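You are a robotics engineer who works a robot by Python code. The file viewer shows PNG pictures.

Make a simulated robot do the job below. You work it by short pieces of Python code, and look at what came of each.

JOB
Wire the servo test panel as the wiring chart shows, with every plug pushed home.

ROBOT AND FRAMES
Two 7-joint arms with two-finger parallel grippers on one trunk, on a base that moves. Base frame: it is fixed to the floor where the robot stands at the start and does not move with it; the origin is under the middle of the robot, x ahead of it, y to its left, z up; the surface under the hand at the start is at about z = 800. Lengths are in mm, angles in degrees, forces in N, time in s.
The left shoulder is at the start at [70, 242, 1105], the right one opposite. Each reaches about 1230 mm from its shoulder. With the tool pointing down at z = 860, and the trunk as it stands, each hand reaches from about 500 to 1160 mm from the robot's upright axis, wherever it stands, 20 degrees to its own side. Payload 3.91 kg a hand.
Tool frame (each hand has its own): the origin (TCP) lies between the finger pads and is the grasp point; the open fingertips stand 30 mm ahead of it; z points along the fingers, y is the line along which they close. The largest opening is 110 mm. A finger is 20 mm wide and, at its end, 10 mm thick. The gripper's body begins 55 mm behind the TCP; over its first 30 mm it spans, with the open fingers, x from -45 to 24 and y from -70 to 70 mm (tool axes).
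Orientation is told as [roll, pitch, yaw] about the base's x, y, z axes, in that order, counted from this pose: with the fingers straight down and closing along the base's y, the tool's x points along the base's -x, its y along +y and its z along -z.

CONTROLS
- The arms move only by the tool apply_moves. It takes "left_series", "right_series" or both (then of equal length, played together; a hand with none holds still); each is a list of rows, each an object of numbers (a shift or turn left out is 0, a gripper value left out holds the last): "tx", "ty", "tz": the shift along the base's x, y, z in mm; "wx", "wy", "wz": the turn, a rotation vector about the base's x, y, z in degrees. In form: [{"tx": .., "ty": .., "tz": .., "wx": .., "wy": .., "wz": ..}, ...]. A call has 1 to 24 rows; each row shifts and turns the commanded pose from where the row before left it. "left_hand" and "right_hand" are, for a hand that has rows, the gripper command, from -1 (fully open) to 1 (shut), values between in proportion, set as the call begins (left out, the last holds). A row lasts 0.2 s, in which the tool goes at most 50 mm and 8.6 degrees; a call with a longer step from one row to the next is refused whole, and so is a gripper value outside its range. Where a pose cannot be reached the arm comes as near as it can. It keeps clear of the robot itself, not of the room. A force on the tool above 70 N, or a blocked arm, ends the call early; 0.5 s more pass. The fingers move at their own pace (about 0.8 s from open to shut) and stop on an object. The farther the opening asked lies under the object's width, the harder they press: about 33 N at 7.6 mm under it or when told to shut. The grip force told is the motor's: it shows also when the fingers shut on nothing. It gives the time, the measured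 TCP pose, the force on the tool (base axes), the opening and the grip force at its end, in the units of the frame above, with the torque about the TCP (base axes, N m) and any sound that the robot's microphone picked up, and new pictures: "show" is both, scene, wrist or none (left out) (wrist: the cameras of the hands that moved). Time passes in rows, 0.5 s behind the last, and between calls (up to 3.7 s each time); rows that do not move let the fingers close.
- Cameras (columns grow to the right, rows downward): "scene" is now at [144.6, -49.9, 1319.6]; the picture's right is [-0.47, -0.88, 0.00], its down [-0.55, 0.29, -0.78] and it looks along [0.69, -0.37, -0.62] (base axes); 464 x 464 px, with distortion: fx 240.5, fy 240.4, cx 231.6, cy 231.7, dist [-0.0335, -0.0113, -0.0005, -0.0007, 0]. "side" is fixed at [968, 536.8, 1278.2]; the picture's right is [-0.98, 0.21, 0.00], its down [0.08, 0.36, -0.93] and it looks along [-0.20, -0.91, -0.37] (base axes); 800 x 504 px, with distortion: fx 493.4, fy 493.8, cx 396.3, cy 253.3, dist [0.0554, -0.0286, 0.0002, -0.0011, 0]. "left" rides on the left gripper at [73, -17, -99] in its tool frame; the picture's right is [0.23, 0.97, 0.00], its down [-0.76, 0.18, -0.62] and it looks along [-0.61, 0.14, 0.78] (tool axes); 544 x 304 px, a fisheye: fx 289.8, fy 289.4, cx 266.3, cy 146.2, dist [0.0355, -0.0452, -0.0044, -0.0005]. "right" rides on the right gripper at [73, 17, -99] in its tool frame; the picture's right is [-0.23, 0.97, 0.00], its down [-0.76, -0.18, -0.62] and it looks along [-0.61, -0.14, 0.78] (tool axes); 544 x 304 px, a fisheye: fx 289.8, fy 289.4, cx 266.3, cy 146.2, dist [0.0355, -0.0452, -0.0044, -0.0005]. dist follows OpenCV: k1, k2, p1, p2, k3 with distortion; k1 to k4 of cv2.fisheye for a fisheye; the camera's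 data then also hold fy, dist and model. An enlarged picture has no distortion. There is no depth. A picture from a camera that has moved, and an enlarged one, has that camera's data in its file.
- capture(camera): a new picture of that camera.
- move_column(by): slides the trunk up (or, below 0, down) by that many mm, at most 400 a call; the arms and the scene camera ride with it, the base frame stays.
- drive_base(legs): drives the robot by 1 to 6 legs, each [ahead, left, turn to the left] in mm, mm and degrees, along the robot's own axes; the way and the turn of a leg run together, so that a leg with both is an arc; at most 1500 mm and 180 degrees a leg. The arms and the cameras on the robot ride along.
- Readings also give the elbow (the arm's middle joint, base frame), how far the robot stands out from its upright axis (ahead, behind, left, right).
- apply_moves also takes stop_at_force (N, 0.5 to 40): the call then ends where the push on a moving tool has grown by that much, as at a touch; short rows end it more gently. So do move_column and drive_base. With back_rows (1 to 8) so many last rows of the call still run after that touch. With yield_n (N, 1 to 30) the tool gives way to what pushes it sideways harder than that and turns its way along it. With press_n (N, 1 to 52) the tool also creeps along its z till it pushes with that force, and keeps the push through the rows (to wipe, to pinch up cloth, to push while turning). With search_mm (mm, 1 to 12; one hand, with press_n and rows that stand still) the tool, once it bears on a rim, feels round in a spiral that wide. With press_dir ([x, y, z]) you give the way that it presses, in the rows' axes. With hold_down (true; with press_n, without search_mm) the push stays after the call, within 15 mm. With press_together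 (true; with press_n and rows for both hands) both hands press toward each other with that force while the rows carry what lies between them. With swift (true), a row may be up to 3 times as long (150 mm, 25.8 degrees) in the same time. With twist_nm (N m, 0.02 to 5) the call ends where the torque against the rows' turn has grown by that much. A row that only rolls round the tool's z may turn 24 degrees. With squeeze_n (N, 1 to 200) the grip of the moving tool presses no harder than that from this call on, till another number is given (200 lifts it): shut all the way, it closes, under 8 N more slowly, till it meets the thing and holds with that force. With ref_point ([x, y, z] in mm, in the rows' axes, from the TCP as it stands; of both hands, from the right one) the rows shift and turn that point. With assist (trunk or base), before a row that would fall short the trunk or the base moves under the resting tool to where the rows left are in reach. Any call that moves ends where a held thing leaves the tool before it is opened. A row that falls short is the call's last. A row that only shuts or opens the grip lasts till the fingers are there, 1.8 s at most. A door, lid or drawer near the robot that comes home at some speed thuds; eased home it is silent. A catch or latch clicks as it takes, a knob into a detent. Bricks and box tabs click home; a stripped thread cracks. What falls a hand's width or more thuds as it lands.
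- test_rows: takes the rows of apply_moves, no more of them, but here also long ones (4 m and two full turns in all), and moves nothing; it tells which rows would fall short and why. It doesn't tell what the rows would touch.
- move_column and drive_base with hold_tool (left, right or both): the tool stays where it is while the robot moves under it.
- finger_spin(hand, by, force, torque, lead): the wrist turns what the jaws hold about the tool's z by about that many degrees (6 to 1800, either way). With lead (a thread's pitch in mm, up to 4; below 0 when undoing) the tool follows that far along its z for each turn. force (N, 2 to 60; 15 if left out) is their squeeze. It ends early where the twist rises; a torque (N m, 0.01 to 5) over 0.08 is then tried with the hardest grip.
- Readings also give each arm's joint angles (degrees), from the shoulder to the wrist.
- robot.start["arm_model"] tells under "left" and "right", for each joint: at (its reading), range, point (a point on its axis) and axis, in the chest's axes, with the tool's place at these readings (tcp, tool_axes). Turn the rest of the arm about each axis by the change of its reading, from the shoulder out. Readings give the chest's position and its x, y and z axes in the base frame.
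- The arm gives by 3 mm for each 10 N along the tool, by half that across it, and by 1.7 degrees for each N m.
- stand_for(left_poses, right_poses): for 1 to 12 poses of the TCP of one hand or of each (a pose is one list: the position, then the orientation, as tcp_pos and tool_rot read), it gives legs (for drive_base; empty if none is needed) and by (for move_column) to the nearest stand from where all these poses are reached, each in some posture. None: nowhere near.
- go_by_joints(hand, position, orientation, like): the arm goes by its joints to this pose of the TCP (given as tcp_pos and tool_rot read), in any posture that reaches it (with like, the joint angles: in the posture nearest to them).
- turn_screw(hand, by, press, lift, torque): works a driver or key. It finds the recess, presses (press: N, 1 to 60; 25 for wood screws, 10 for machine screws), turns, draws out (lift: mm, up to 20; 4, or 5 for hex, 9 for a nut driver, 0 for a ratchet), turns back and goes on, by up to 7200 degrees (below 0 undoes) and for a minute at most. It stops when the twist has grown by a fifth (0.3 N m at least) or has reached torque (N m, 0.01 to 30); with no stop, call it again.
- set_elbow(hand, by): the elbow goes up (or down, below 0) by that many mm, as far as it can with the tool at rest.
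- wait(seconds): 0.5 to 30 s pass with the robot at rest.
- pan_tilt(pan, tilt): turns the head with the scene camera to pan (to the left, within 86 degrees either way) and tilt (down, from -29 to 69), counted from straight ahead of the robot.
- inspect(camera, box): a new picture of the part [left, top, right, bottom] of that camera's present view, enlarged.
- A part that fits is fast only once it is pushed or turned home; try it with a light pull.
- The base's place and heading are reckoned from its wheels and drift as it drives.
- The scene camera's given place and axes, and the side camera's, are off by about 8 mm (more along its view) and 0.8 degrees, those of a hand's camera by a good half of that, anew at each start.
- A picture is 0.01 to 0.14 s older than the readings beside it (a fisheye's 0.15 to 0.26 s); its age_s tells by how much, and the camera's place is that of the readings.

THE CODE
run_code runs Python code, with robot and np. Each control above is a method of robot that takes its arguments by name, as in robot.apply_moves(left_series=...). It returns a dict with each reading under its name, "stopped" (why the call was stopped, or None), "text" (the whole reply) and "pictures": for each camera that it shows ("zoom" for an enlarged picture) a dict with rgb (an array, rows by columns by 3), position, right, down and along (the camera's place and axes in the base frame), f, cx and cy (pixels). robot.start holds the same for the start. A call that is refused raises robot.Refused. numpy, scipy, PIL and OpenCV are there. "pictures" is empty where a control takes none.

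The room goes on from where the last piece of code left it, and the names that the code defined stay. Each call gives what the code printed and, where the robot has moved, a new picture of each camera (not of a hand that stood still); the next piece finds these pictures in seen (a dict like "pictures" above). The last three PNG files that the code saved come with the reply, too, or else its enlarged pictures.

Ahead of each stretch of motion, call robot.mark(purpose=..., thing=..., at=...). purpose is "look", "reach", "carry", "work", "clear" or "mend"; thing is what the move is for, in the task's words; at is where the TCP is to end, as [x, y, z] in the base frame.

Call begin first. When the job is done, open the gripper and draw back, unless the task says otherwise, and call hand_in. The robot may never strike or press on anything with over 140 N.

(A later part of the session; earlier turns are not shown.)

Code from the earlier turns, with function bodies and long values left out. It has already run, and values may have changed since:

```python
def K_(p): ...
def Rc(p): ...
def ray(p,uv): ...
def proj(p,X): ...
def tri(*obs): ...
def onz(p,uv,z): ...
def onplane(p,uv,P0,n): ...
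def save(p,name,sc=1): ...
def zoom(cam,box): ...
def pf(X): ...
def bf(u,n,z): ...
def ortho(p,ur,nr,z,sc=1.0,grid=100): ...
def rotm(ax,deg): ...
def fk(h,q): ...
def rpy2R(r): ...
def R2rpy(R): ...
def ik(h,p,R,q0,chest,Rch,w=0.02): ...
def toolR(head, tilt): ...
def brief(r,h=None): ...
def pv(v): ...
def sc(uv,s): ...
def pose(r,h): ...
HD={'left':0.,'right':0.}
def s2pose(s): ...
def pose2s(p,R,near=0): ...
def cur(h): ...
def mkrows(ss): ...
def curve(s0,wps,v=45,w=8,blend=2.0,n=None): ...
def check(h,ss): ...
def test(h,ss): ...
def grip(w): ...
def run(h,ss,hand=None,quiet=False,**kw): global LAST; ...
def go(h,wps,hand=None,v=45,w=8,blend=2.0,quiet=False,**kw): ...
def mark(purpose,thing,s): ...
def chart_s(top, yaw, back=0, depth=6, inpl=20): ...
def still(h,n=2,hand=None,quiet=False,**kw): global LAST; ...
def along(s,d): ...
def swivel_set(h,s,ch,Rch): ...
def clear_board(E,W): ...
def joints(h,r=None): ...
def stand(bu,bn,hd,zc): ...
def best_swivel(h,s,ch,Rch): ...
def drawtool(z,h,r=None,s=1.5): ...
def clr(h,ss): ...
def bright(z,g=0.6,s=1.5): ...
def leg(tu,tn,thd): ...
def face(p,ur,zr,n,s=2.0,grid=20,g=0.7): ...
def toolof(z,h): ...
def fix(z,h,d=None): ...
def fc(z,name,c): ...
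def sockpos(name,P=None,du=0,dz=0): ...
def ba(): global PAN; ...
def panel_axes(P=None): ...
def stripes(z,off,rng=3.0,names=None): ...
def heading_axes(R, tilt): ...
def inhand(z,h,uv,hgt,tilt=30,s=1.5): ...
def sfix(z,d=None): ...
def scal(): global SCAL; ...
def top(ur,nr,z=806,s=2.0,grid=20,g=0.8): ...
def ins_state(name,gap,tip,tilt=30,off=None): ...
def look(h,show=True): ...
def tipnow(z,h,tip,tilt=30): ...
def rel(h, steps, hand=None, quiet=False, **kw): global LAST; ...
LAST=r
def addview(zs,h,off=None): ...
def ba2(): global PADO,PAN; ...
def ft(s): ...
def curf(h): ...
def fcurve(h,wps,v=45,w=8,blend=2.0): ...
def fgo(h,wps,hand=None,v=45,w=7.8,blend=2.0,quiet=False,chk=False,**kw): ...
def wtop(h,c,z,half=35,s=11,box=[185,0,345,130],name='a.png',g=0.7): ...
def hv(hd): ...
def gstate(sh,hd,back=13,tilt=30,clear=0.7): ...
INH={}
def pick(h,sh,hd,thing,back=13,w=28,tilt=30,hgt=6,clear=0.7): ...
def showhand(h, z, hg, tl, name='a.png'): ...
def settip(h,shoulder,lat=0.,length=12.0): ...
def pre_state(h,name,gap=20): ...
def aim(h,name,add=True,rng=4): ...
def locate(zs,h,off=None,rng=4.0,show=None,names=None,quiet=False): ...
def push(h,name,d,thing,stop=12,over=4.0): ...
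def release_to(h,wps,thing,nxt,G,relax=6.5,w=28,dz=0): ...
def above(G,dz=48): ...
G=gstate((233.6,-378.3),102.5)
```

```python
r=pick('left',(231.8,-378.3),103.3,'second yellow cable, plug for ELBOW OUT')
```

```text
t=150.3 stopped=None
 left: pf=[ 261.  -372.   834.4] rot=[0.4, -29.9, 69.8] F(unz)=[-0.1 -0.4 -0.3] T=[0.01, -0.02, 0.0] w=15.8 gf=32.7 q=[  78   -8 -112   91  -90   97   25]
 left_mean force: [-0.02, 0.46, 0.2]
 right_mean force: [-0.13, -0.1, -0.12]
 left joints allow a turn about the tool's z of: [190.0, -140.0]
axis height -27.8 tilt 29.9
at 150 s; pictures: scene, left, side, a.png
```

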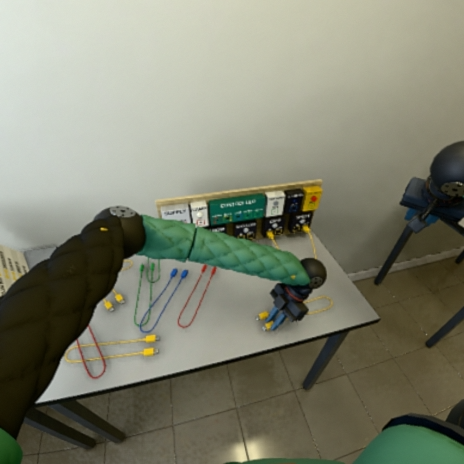

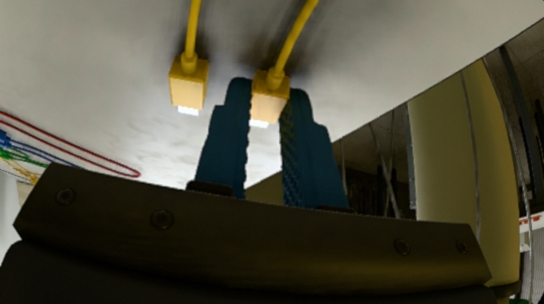

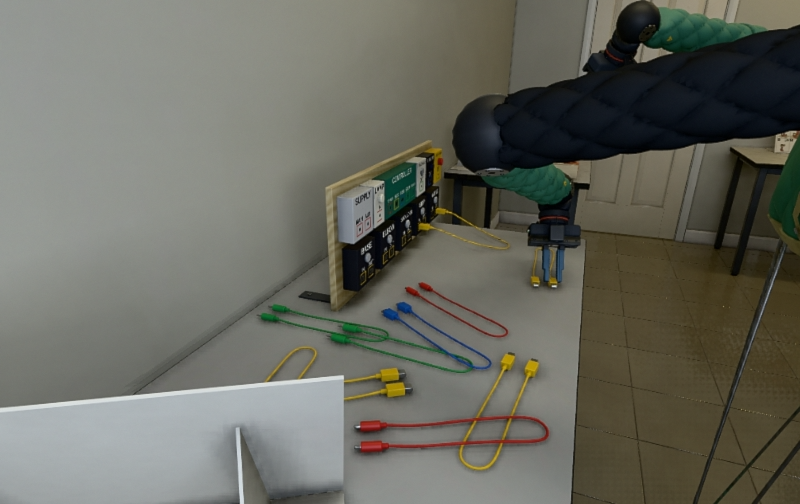

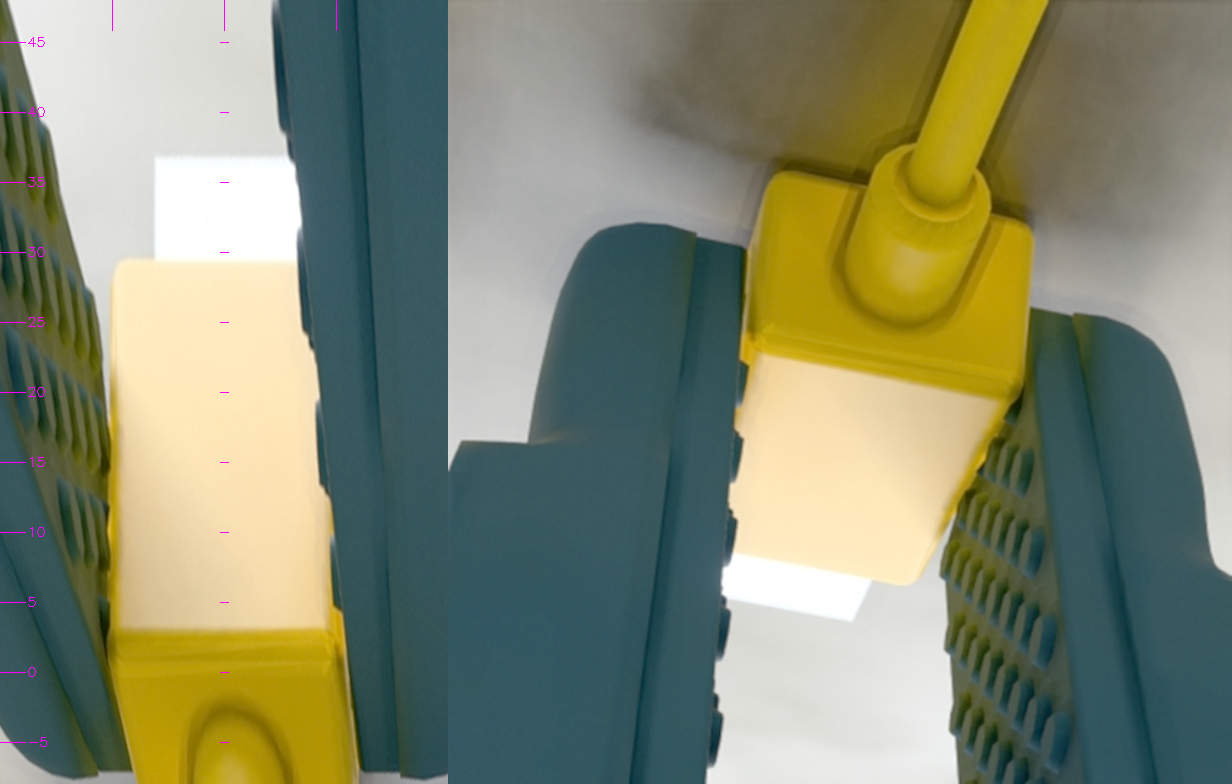

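```python
CMD={'left':None,'right':None}
def meas(h): return pose2s(*pose(LAST,h),HD[h])
def cur(h): return meas(h) if CMD[h] is None else CMD[h].copy()
def upd(h,s,r):
    m=meas(h); F=np.linalg.norm(r[h+'_ft_force'])
    if r['stopped'] or s is None or np.abs(m-s)[:3].max()>8: CMD[h]=None if F<2.5 else m-np.r_[pv(r[h+'_ft_force'])*[.25,.4,.3],0,0,0]
    elif F<2.5: CMD[h]=s+0.4*(m-s)
    else: CMD[h]=np.array(s,float)
def run(h,ss,hand=None,quiet=False,**kw):
    global LAST
    rows=mkrows(ss); nc=int(np.ceil(len(rows)/24)); per=int(np.ceil(len(rows)/nc))
    for i in range(nc):
        a={h+'_series':rows[i*per:(i+1)*per]}
        if hand is not None: a[h+'_hand']=hand
        r=robot.apply_moves(**a,**kw); LAST=r
        HD[h]=ss[min((i+1)*per,len(ss)-1)][3]; HD[h]=meas(h)[3]
        if r['stopped'] or 'out of reach' in r['text']: break
    upd(h,ss[-1],r)
    if not quiet or r['stopped']: brief(r,h); print('  read - aim',meas(h)-ss[-1])
    return r
def rel(h,steps,hand=None,quiet=False,**kw):
    global LAST
    eu,en,ez=panel_axes(); rows=[]; s=cur(h)
    for du,dn,dz,k in steps:
        d=(eu*du+en*dn+ez*dz)/k; rows+=[dict(tx=float(d[0]),ty=float(d[1]),tz=float(d[2]))]*k; s[:3]+=pv(d*k)
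    a={h+'_series':rows}
    if hand is not None: a[h+'_hand']=hand
    LAST=robot.apply_moves(**a,**kw); upd(h,s,LAST)
    if not quiet: brief(LAST,h)
    return LAST
def brief(r,h=None):
    s=f"t={r['t']} stopped={(r['stopped'] or '')[:60]}"
    for k in (['left','right'] if h is None else [h]):
        s+=f"\n {k}: {meas(k)} F={pv(r[k+'_ft_force'])} w={r[k+'_width']} gf={r[k+'_finger_force']} q={np.round(r[k+'_joint angles']).astype(int)}"
    for k in r:
        if k not in robot.start and k!='pictures' and 'allow a turn' not in k and 'mean force' not in k and not k.startswith('stopped'): s+=f"\n {k}: {r[k]}"
    print(s)
def carry(h,name,via,thing,lift=18):
    pre=pre_state(h,name); mark('carry',thing,pre_state(h,name,-INH[h]['len'])); s=cur(h)
    wp=[np.r_[s+np.array([0,0,lift,0,0,0]),12]]+via+[np.r_[pre+np.array([0,-28,0,0,0,0]),28],np.r_[pre,13]]
    ss=curve(s,wp,v=40); check(h,ss); r=run(h,ss); return aim(h,name)
INH['left']['up']=-27.0; settip('left',27.9,-0.4)
d=carry('left','ELBOWOUT',[np.array([200,-300,865,70,30,0]),np.array([170,-180,880,20,30,0])],'second yellow cable, plug for ELBOW OUT')
```

```text
ik worst 0.0 min [  78   -9 -125   89 -122   57  -77] max [  95    5 -112   99  -89   98   24] elbow end [-238. -258. 1330.]
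t=154.7 stopped=
 left: [162.7 -66.2 885.6   0.6  29.8   0. ] F=[ 0.5 -0.8 -0.4] w=15.7 gf=33.0 q=[  96    5 -125   92 -121   58  -76]
  read - aim [-2.1  0.6 -0.4  0.4 -0.1  0. ]
locate off [-0.01, -0.42, 0.68] turn [0.06, 0.12, -0.1] n 136 good 136 rms 0.04 ['BASEIN', 'BASEOUT', 'ELBOWOUT', 'GRIPIN', 'SHOULDERIN', 'SHOULDEROUT', 'TOUCH']
locate off [-0.01, -0.42, 0.68] turn [0.06, 0.12, -0.1] n 136 good 136 rms 0.04 ['BASEIN', 'BASEOUT', 'ELBOWOUT', 'GRIPIN', 'SHOULDERIN', 'SHOULDEROUT', 'TOUCH']
socket - tip [ 1.4 19.   2.3] tool [163.6 -66.2 884.6   0.6  29.8   0. ] tilt at grip 29.9
at 155 s; pictures: scene, left, side, a.png
```

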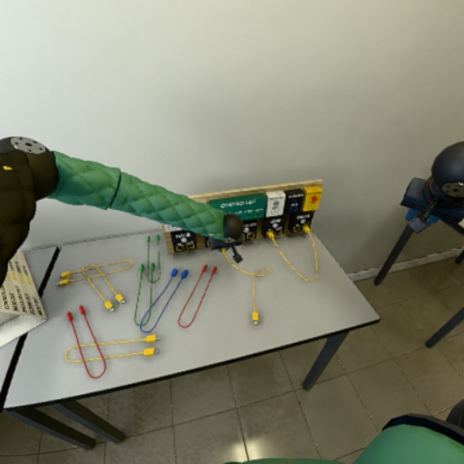

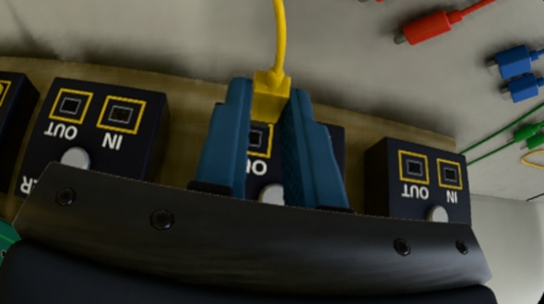

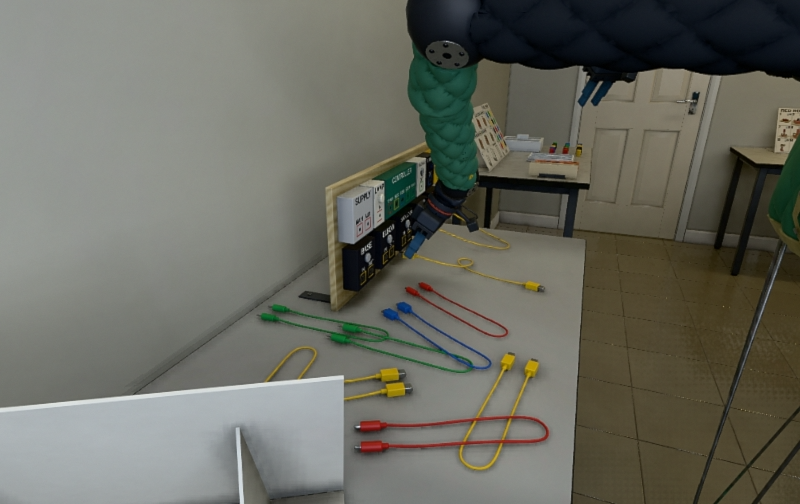

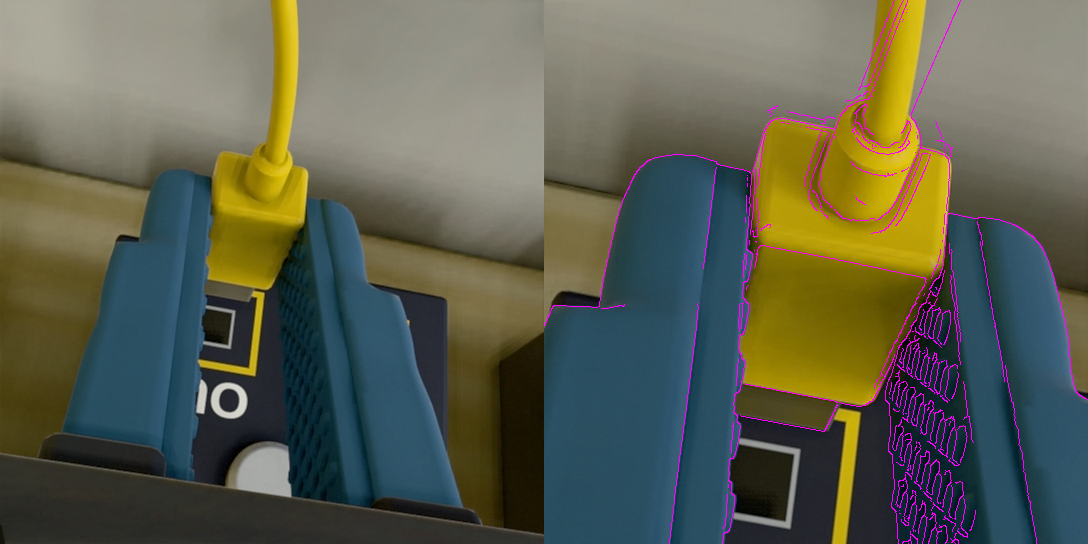

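```python
mark('carry','second yellow cable, plug for ELBOW IN',pre_state('left','ELBOWIN',-12))
r=rel('left',[(-8,0,0.8,1),(-20+d[0],2,d[2]-0.8,1),(-9,3,0,1),(-3,2,0,1)]); d=aim('left','ELBOWIN')
def push(h,name,d,thing,stop=16,over=7.5,back=6):
    mark('work',thing,pre_state(h,name,-INH[h]['len'])); rest=4+INH[h]['len']+over
    r=rel(h,[(d[0]*0.7,(d[1]-4)*0.3,d[2]*0.7,1),(d[0]*0.3,(d[1]-4)*0.7,d[2]*0.3,2),(0,rest,0,int(round(rest/2.2))),(0,-back,0,2)],stop_at_force=stop,back_rows=2)
    return aim(h,name,add=False)
```

```text
t=155.9 stopped=
 left: [125.2 -61.1 886.    0.6  29.8   0. ] F=[ 0.7 -0.4  0.2] w=15.7 gf=32.6 q=[  96    9 -126   94 -122   56  -77]
locate off [-0.06, -0.67, -0.99] turn [0.19, 0.36, -0.08] n 166 good 166 rms 0.04 ['BASEIN', 'BASEOUT', 'ELBOWIN', 'ELBOWOUT', 'SHOULDERIN', 'SHOULDEROUT', 'STOP']
locate off [-0.06, -0.67, -0.99] turn [0.19, 0.36, -0.08] n 166 good 166 rms 0.04 ['BASEIN', 'BASEOUT', 'ELBOWIN', 'ELBOWOUT', 'SHOULDERIN', 'SHOULDEROUT', 'STOP']
socket - tip [-0.7 12.6  0.2] tool [125.7 -60.1 885.    0.6  29.7   0. ] tilt at grip 29.9
at 156 s; pictures: scene, left, side, a.png
```

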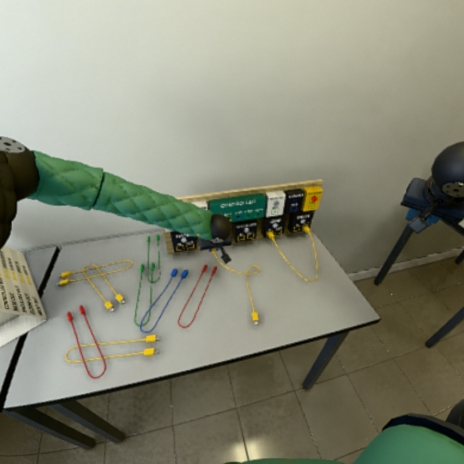

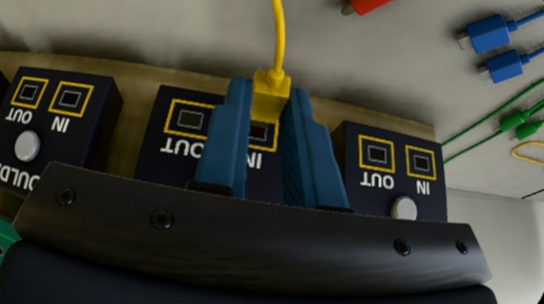

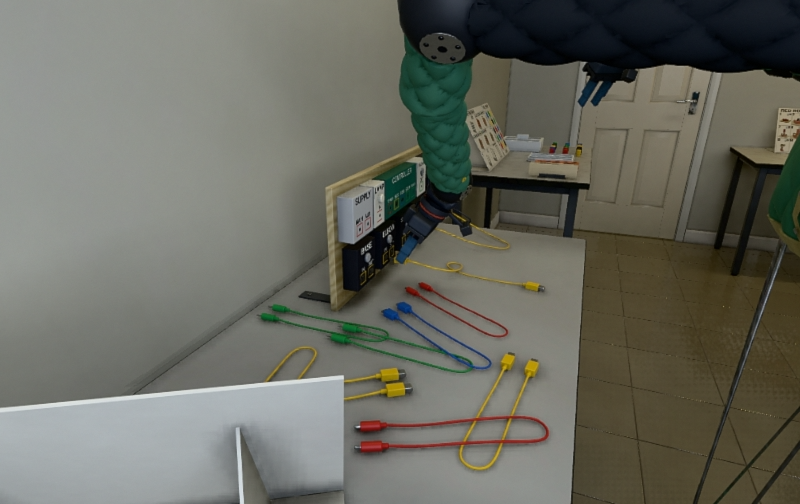

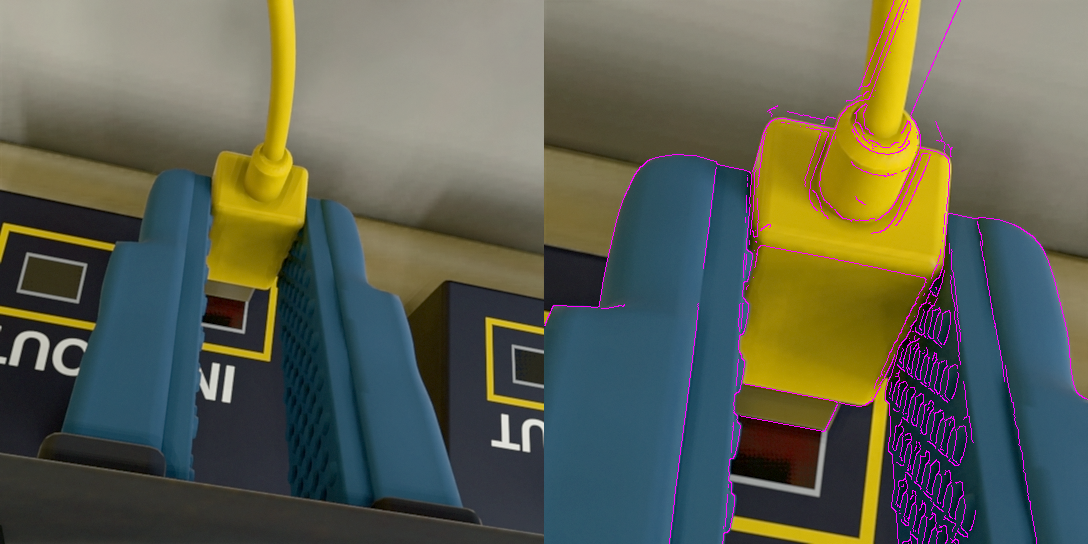

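```python
d=push('left','ELBOWIN',d,'second yellow cable, plug into ELBOW IN')
save(top((100,340),(-400,-100),812,3,20),'b.png')
```

```text
t=160.0 stopped=
 left: [124.1 -36.7 886.7   0.5  30.3  -0.5] F=[0.8 8.1 1.3] w=15.7 gf=33.4 q=[  96    8 -126   91 -121   54  -78]
 a touch in row 14; it went on from row 15: 
 heard: snap
locate off [0.44, -2.74, 1.55] turn [0.48, 0.76, -0.06] n 149 good 148 rms 0.03 ['BASEIN', 'BASEOUT', 'ELBOWIN', 'ELBOWOUT', 'SHOULDERIN', 'SHOULDEROUT']
socket - tip [  0.1 -12.   -0.7] tool [125.  -38.  888.    0.7  30.4  -0.4] tilt at grip 29.9
at 160 s; pictures: scene, left, side, a.png, b.png
```

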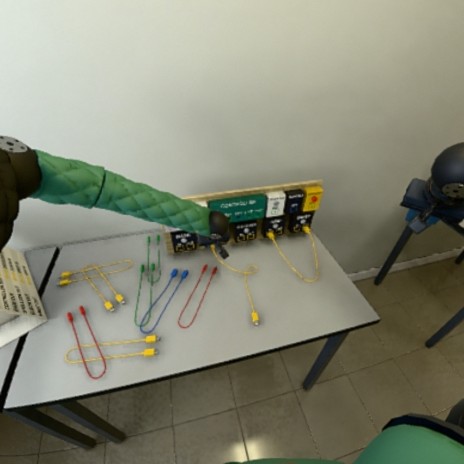

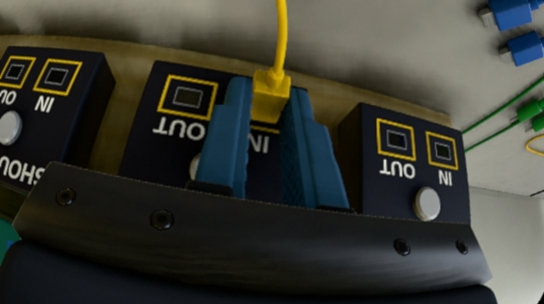

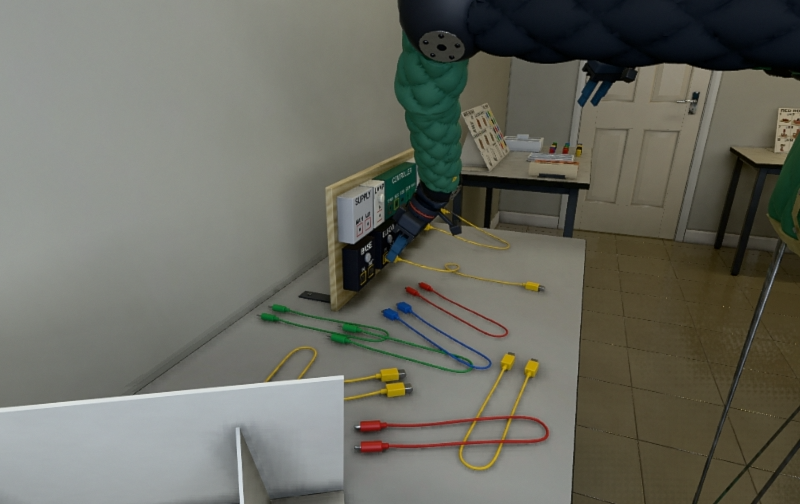

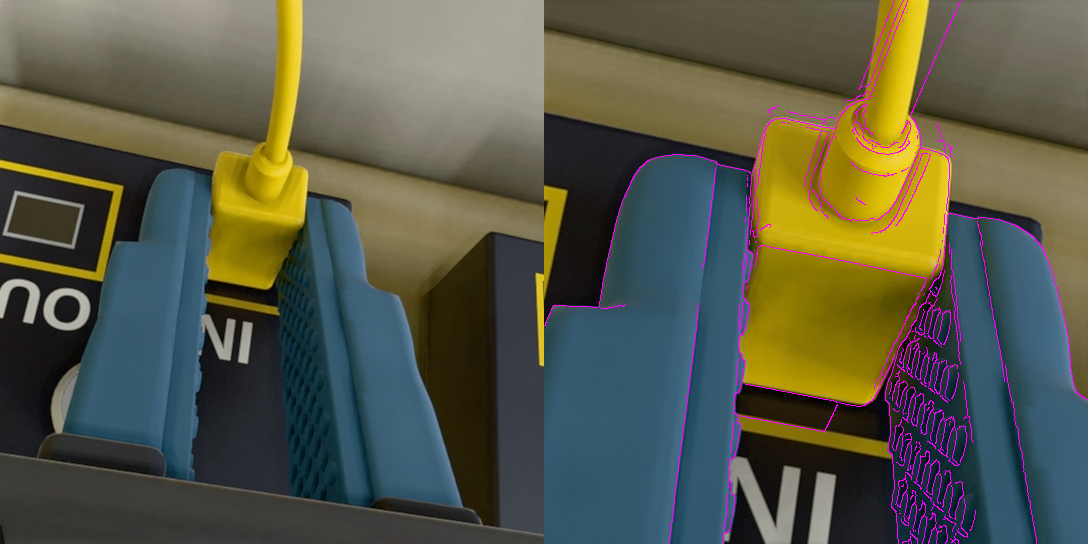

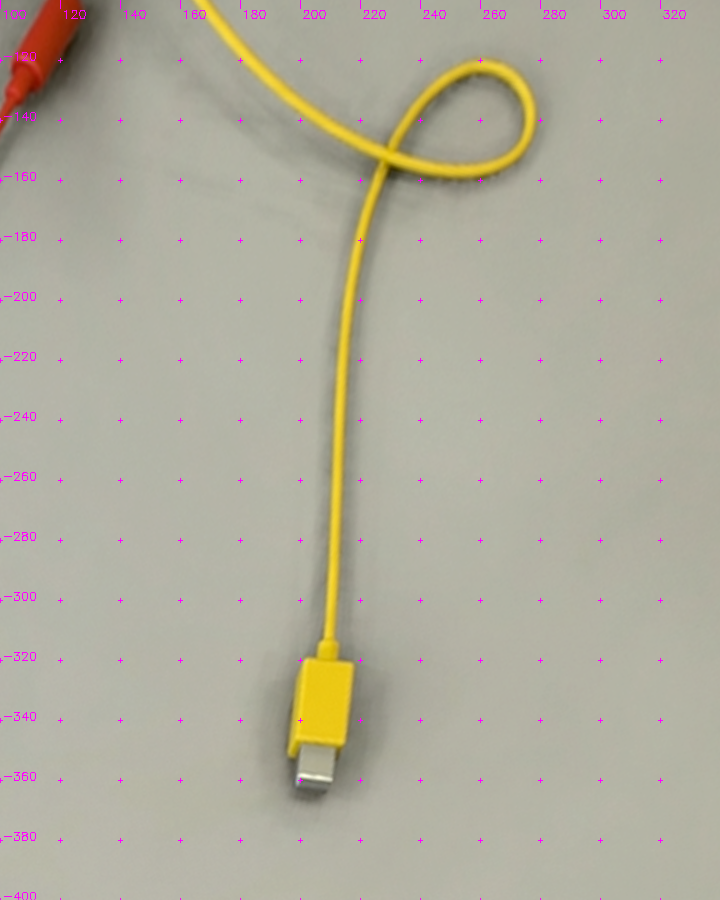

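```python
CMD['left']=None
G=gstate((206.5,-347.5),174)
ss=fcurve('left',[np.array([130,-80,930,0,30,0]),np.array([170,-250,930,90,28,0]),above(G),G]); check('left',ss); test('left',ss)
r=release_to('left',[np.array([170,-250,930,90,28,0]),above(G)],'second yellow cable, plug in ELBOW IN','second yellow cable, plug for SHOULDER OUT',G,relax=0)
zz=wtop('left',G,812)
```

```text
ik worst 0.0 min [  79   -1 -126   89 -120   54  -80] max [ 101    9 -109  100  -69   95   74] elbow end [-242. -268. 1186.]
 test: every row is in reach
 ik worst 0.0 min [  81   -1 -126   89 -120   54  -80] max [ 100    9 -108   98  -70   96   75] elbow end [-252. -264. 1210.]
t=167.6 stopped=
 left: [ 210.3 -323.   879.5  174.2   29.9    0. ] F=[-0.2  1.6  0.6] w=28.0 gf=0.0 q=[  82    7 -109   95  -69   75   76]
  read - aim [ 0.8 -3.3 -0.2  0.2 -0.1  0. ]
at 168 s; pictures: scene, left, side, a.png
```

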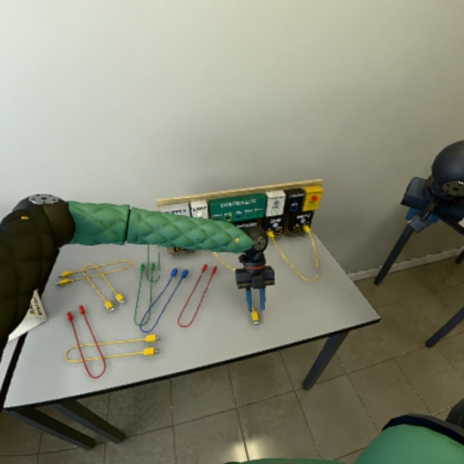

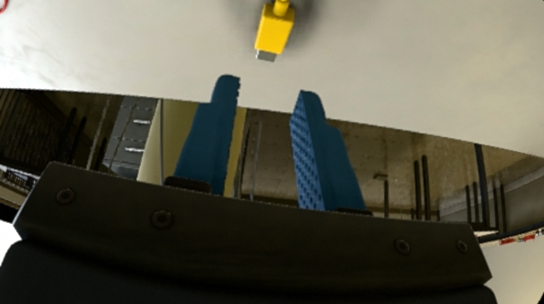

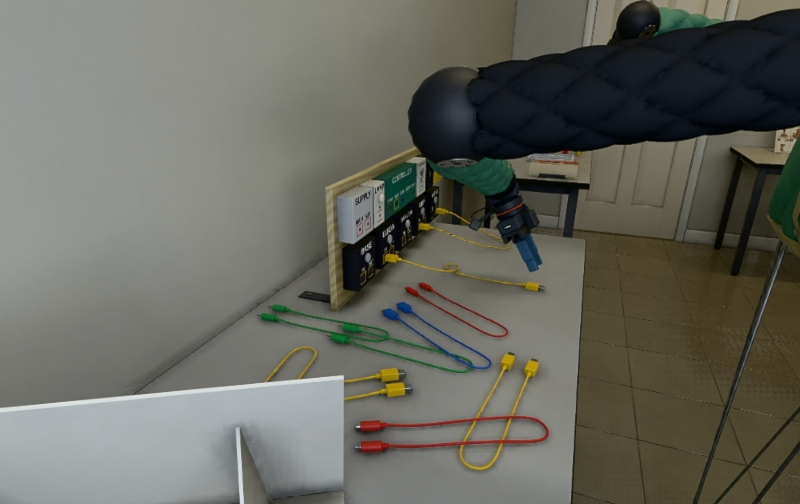

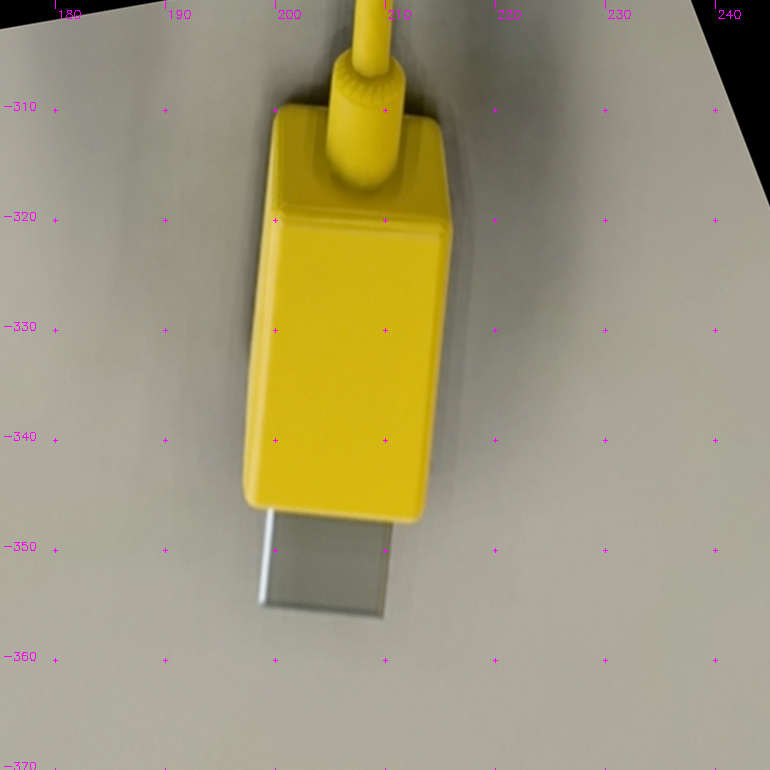

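```python
CMD['left']=None
r=pick('left',(205.4,-346.9),174.7,'second yellow cable, plug for SHOULDER OUT',clear=0.3)
```

```text
t=169.5 stopped=
 left: [ 207.9 -319.3  833.1  174.4   30.1    0.5] F=[-0.1  0.4  0.6] w=15.8 gf=32.4 q=[  80    6 -111   92  -71   74   74]
axis height -26.2 tilt 30.0
at 170 s; pictures: scene, left, side, a.png
```

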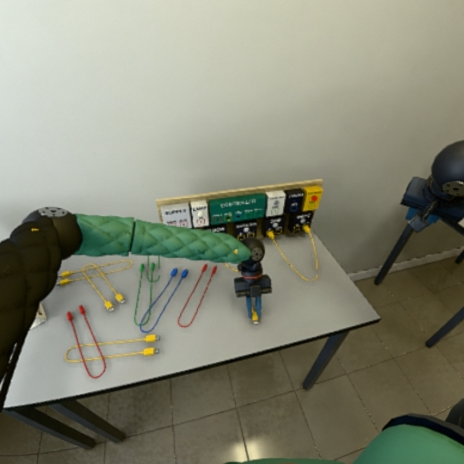

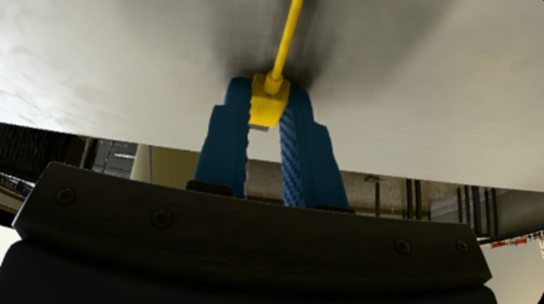

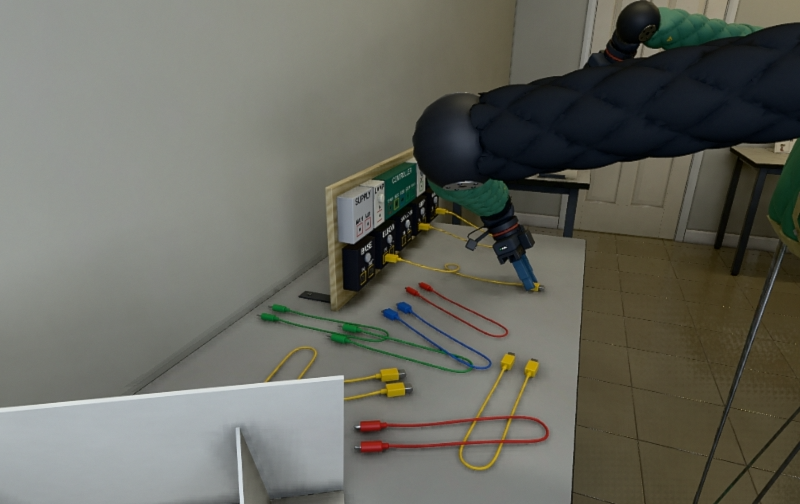

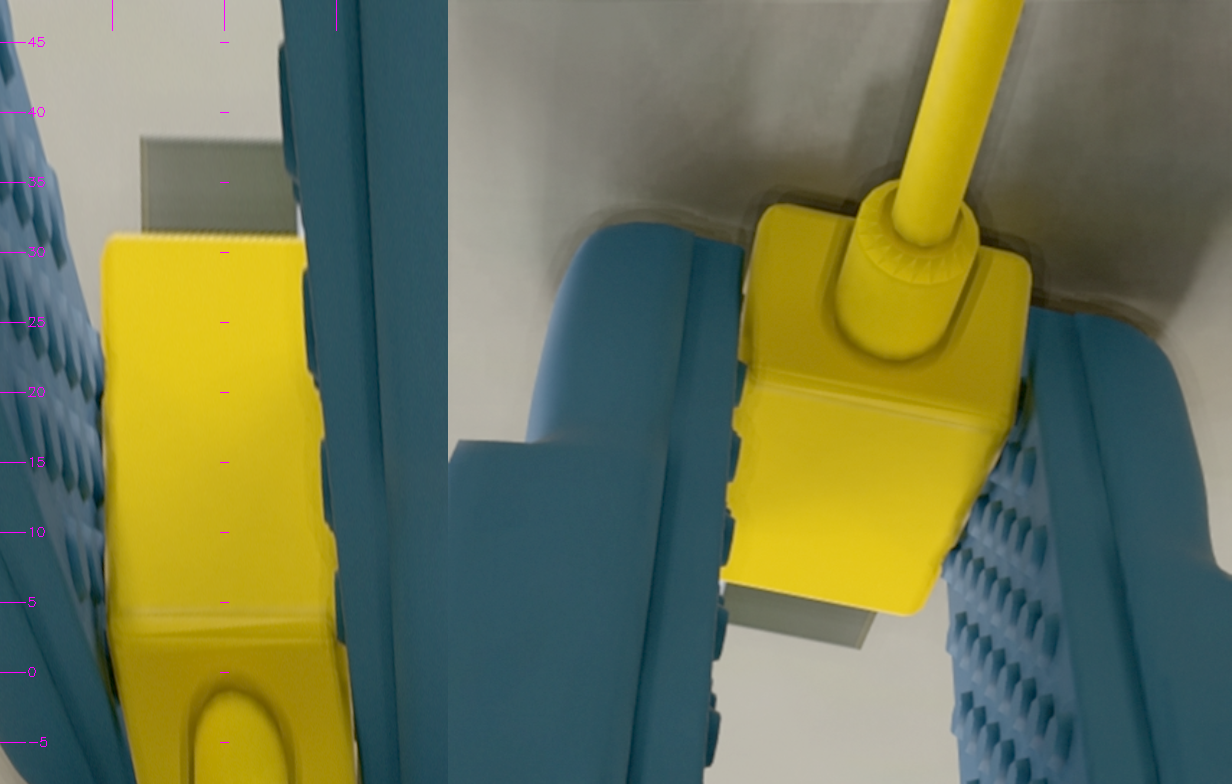

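```python
INH['left']['up']=-25.6; settip('left',30.0,0.4)
d=carry('left','SHOULDEROUT',[np.array([190,-300,890,120,30,0]),np.array([235,-230,915,60,30,0]),np.array([285,-150,895,10,30,0])],'second yellow cable, plug for SHOULDER OUT')
```

```text
ik worst 0.0 min [  79   -8 -123   78 -116   58  -80] max [  95    6 -110   91  -70   94   74] elbow end [-125. -267. 1308.]
t=176.0 stopped=
 left: [289.8 -70.4 880.9   0.1  29.7   0.1] F=[-0.2 -0.8 -0.8] w=15.9 gf=32.9 q=[  94   -7 -124   80 -115   58  -78]
  read - aim [-0.9 -2.  -3.7 -0.1 -0.3  0.1]
locate off [1.47, 1.5, 1.02] turn [0.83, 0.32, -0.06] n 177 good 177 rms 0.04 ['BASEIN', 'BASEOUT', 'ELBOWIN', 'ELBOWOUT', 'GRIPIN', 'GRIPOUT', 'SHOULDEROUT', 'WRISTIN']
locate off [1.47, 1.5, 1.02] turn [0.83, 0.32, -0.06] n 177 good 177 rms 0.04 ['BASEIN', 'BASEOUT', 'ELBOWIN', 'ELBOWOUT', 'GRIPIN', 'GRIPOUT', 'SHOULDEROUT', 'WRISTIN']
socket - tip [ 1.8 23.1  3.1] tool [290.4 -69.9 882.6   0.2  29.9   0. ] tilt at grip 30.0
at 176 s; pictures: scene, left, side, a.png
```

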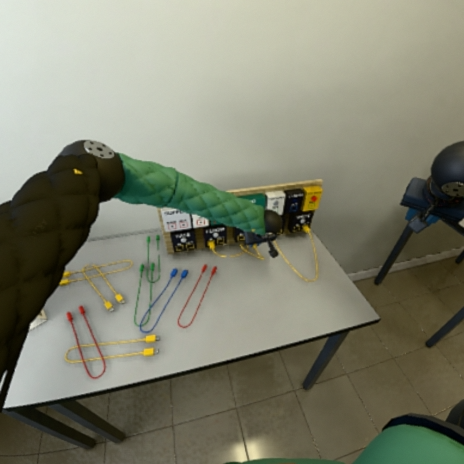

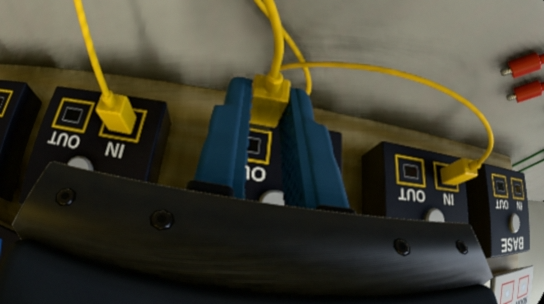

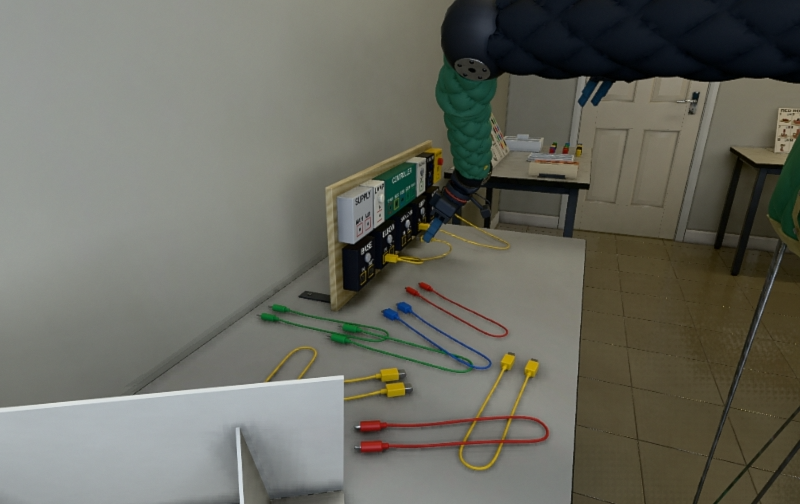

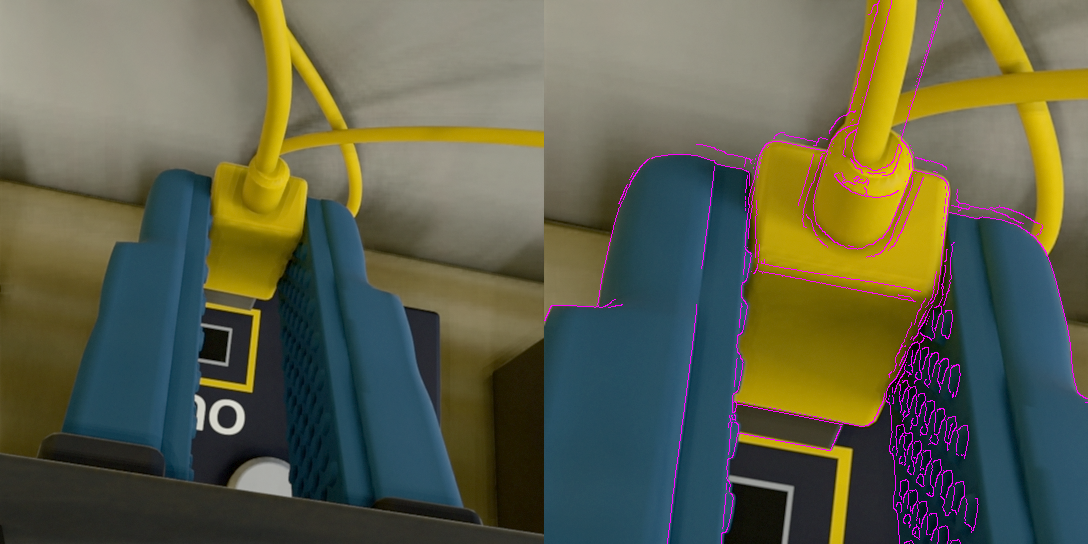

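```python
d=push('left','SHOULDEROUT',d,'second yellow cable, plug into SHOULDER OUT',back=3.5)
save(top((-500,150),(-440,200),808,1.4,50),'b.png')
```

```text
t=178.9 stopped=
 left: [291.4 -50.2 885.4  -0.4  29.7   0.4] F=[1.  0.2 0.4] w=15.8 gf=33.0 q=[  94   -7 -123   77 -113   58  -81]
 a touch in row 8; it went on from row 15: 
locate off [-2.11, -2.4, 0.94] turn [0.22, 0.44, -0.13] n 176 good 172 rms 0.04 ['BASEIN', 'BASEOUT', 'ELBOWIN', 'ELBOWOUT', 'GRIPIN', 'GRIPOUT', 'SHOULDERIN', 'SHOULDEROUT', 'WRISTIN']
socket - tip [-1.7 -1.  -0.4] tool [290.3 -49.7 886.1  -0.2  29.8   0.5] tilt at grip 30.0
at 179 s; pictures: scene, left, side, a.png, b.png
```

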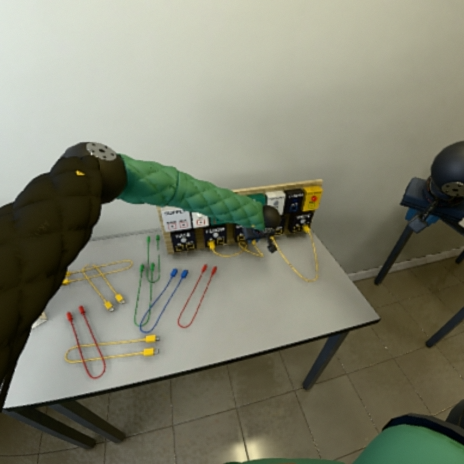

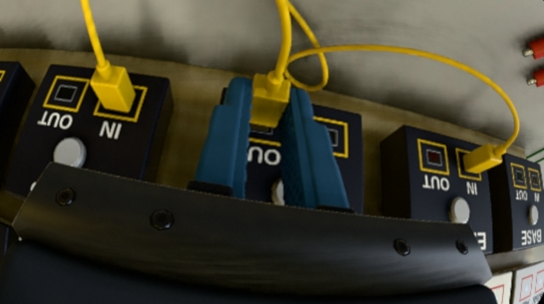

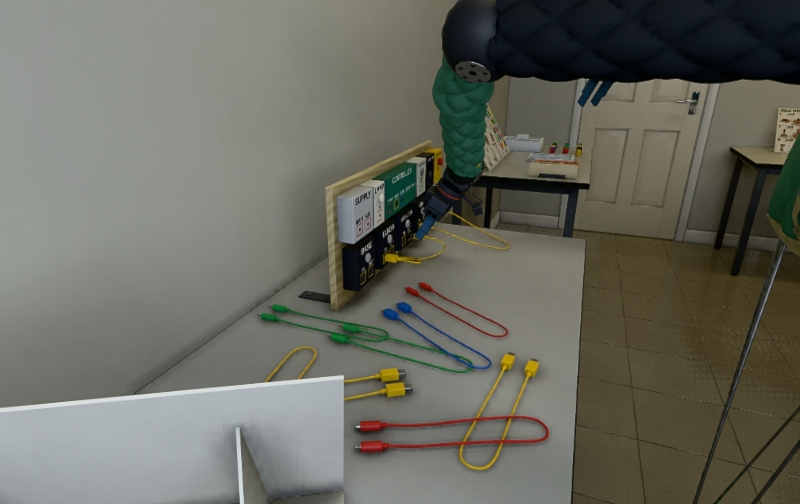

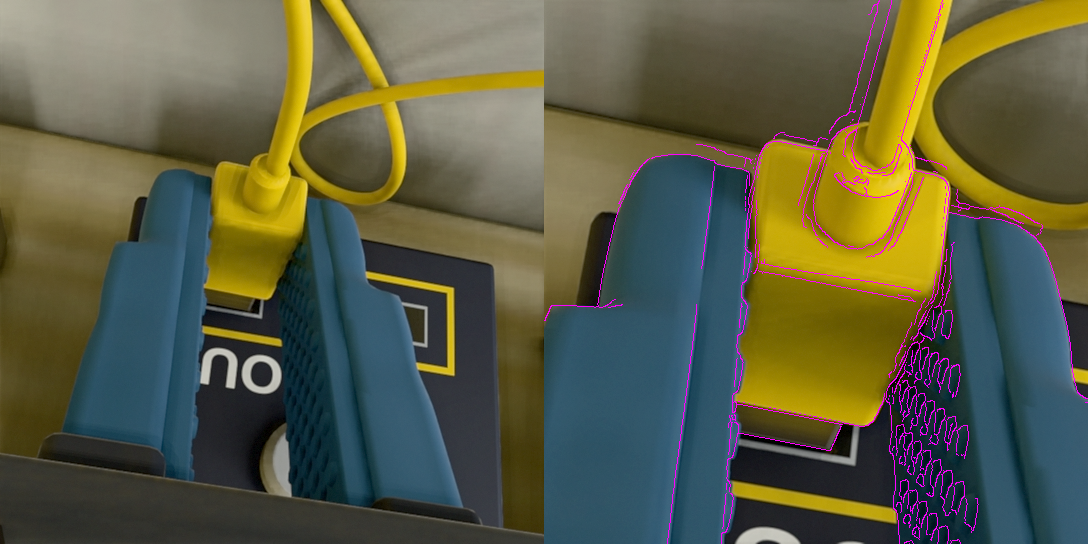

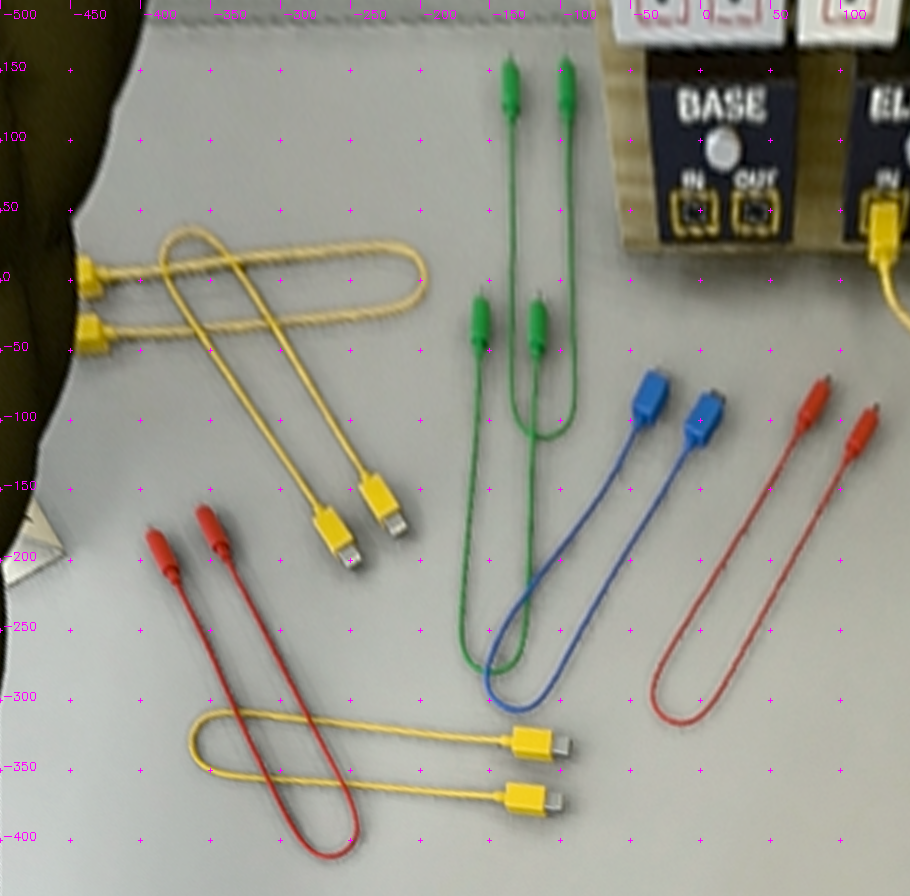

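```python
def nudge(h,name,d,stop=16,over=7.5,back=3.5,lift=0.8):
    rest=d[1]+lift+INH[h]['len']+over
    r=rel(h,[(d[0],-lift,d[2],1),(0,0,0,1),(0,rest,0,int(round(rest/2.2))),(0,-back,0,2)],stop_at_force=stop,back_rows=2)
    return aim(h,name,add=False)
d=nudge('left','SHOULDEROUT',d,over=8.5)
```

```text
t=181.8 stopped=
 left: [290.9 -37.3 884.7  -0.2  29.4   0.5] F=[ 1.6 -1.  -3.6] w=15.8 gf=33.2 q=[  93   -7 -123   75 -112   57  -83]
 heard: snap
locate off [-0.55, -1.54, 0.15] turn [0.31, 0.5, -0.14] n 172 good 171 rms 0.04 ['BASEIN', 'BASEOUT', 'ELBOWIN', 'ELBOWOUT', 'GRIPIN', 'GRIPOUT', 'SHOULDERIN', 'SHOULDEROUT']
socket - tip [  0.1 -12.7   0.1] tool [289.9 -36.9 885.2  -0.1  29.3   0.4] tilt at grip 30.0
at 182 s; pictures: scene, left, side, a.png
```

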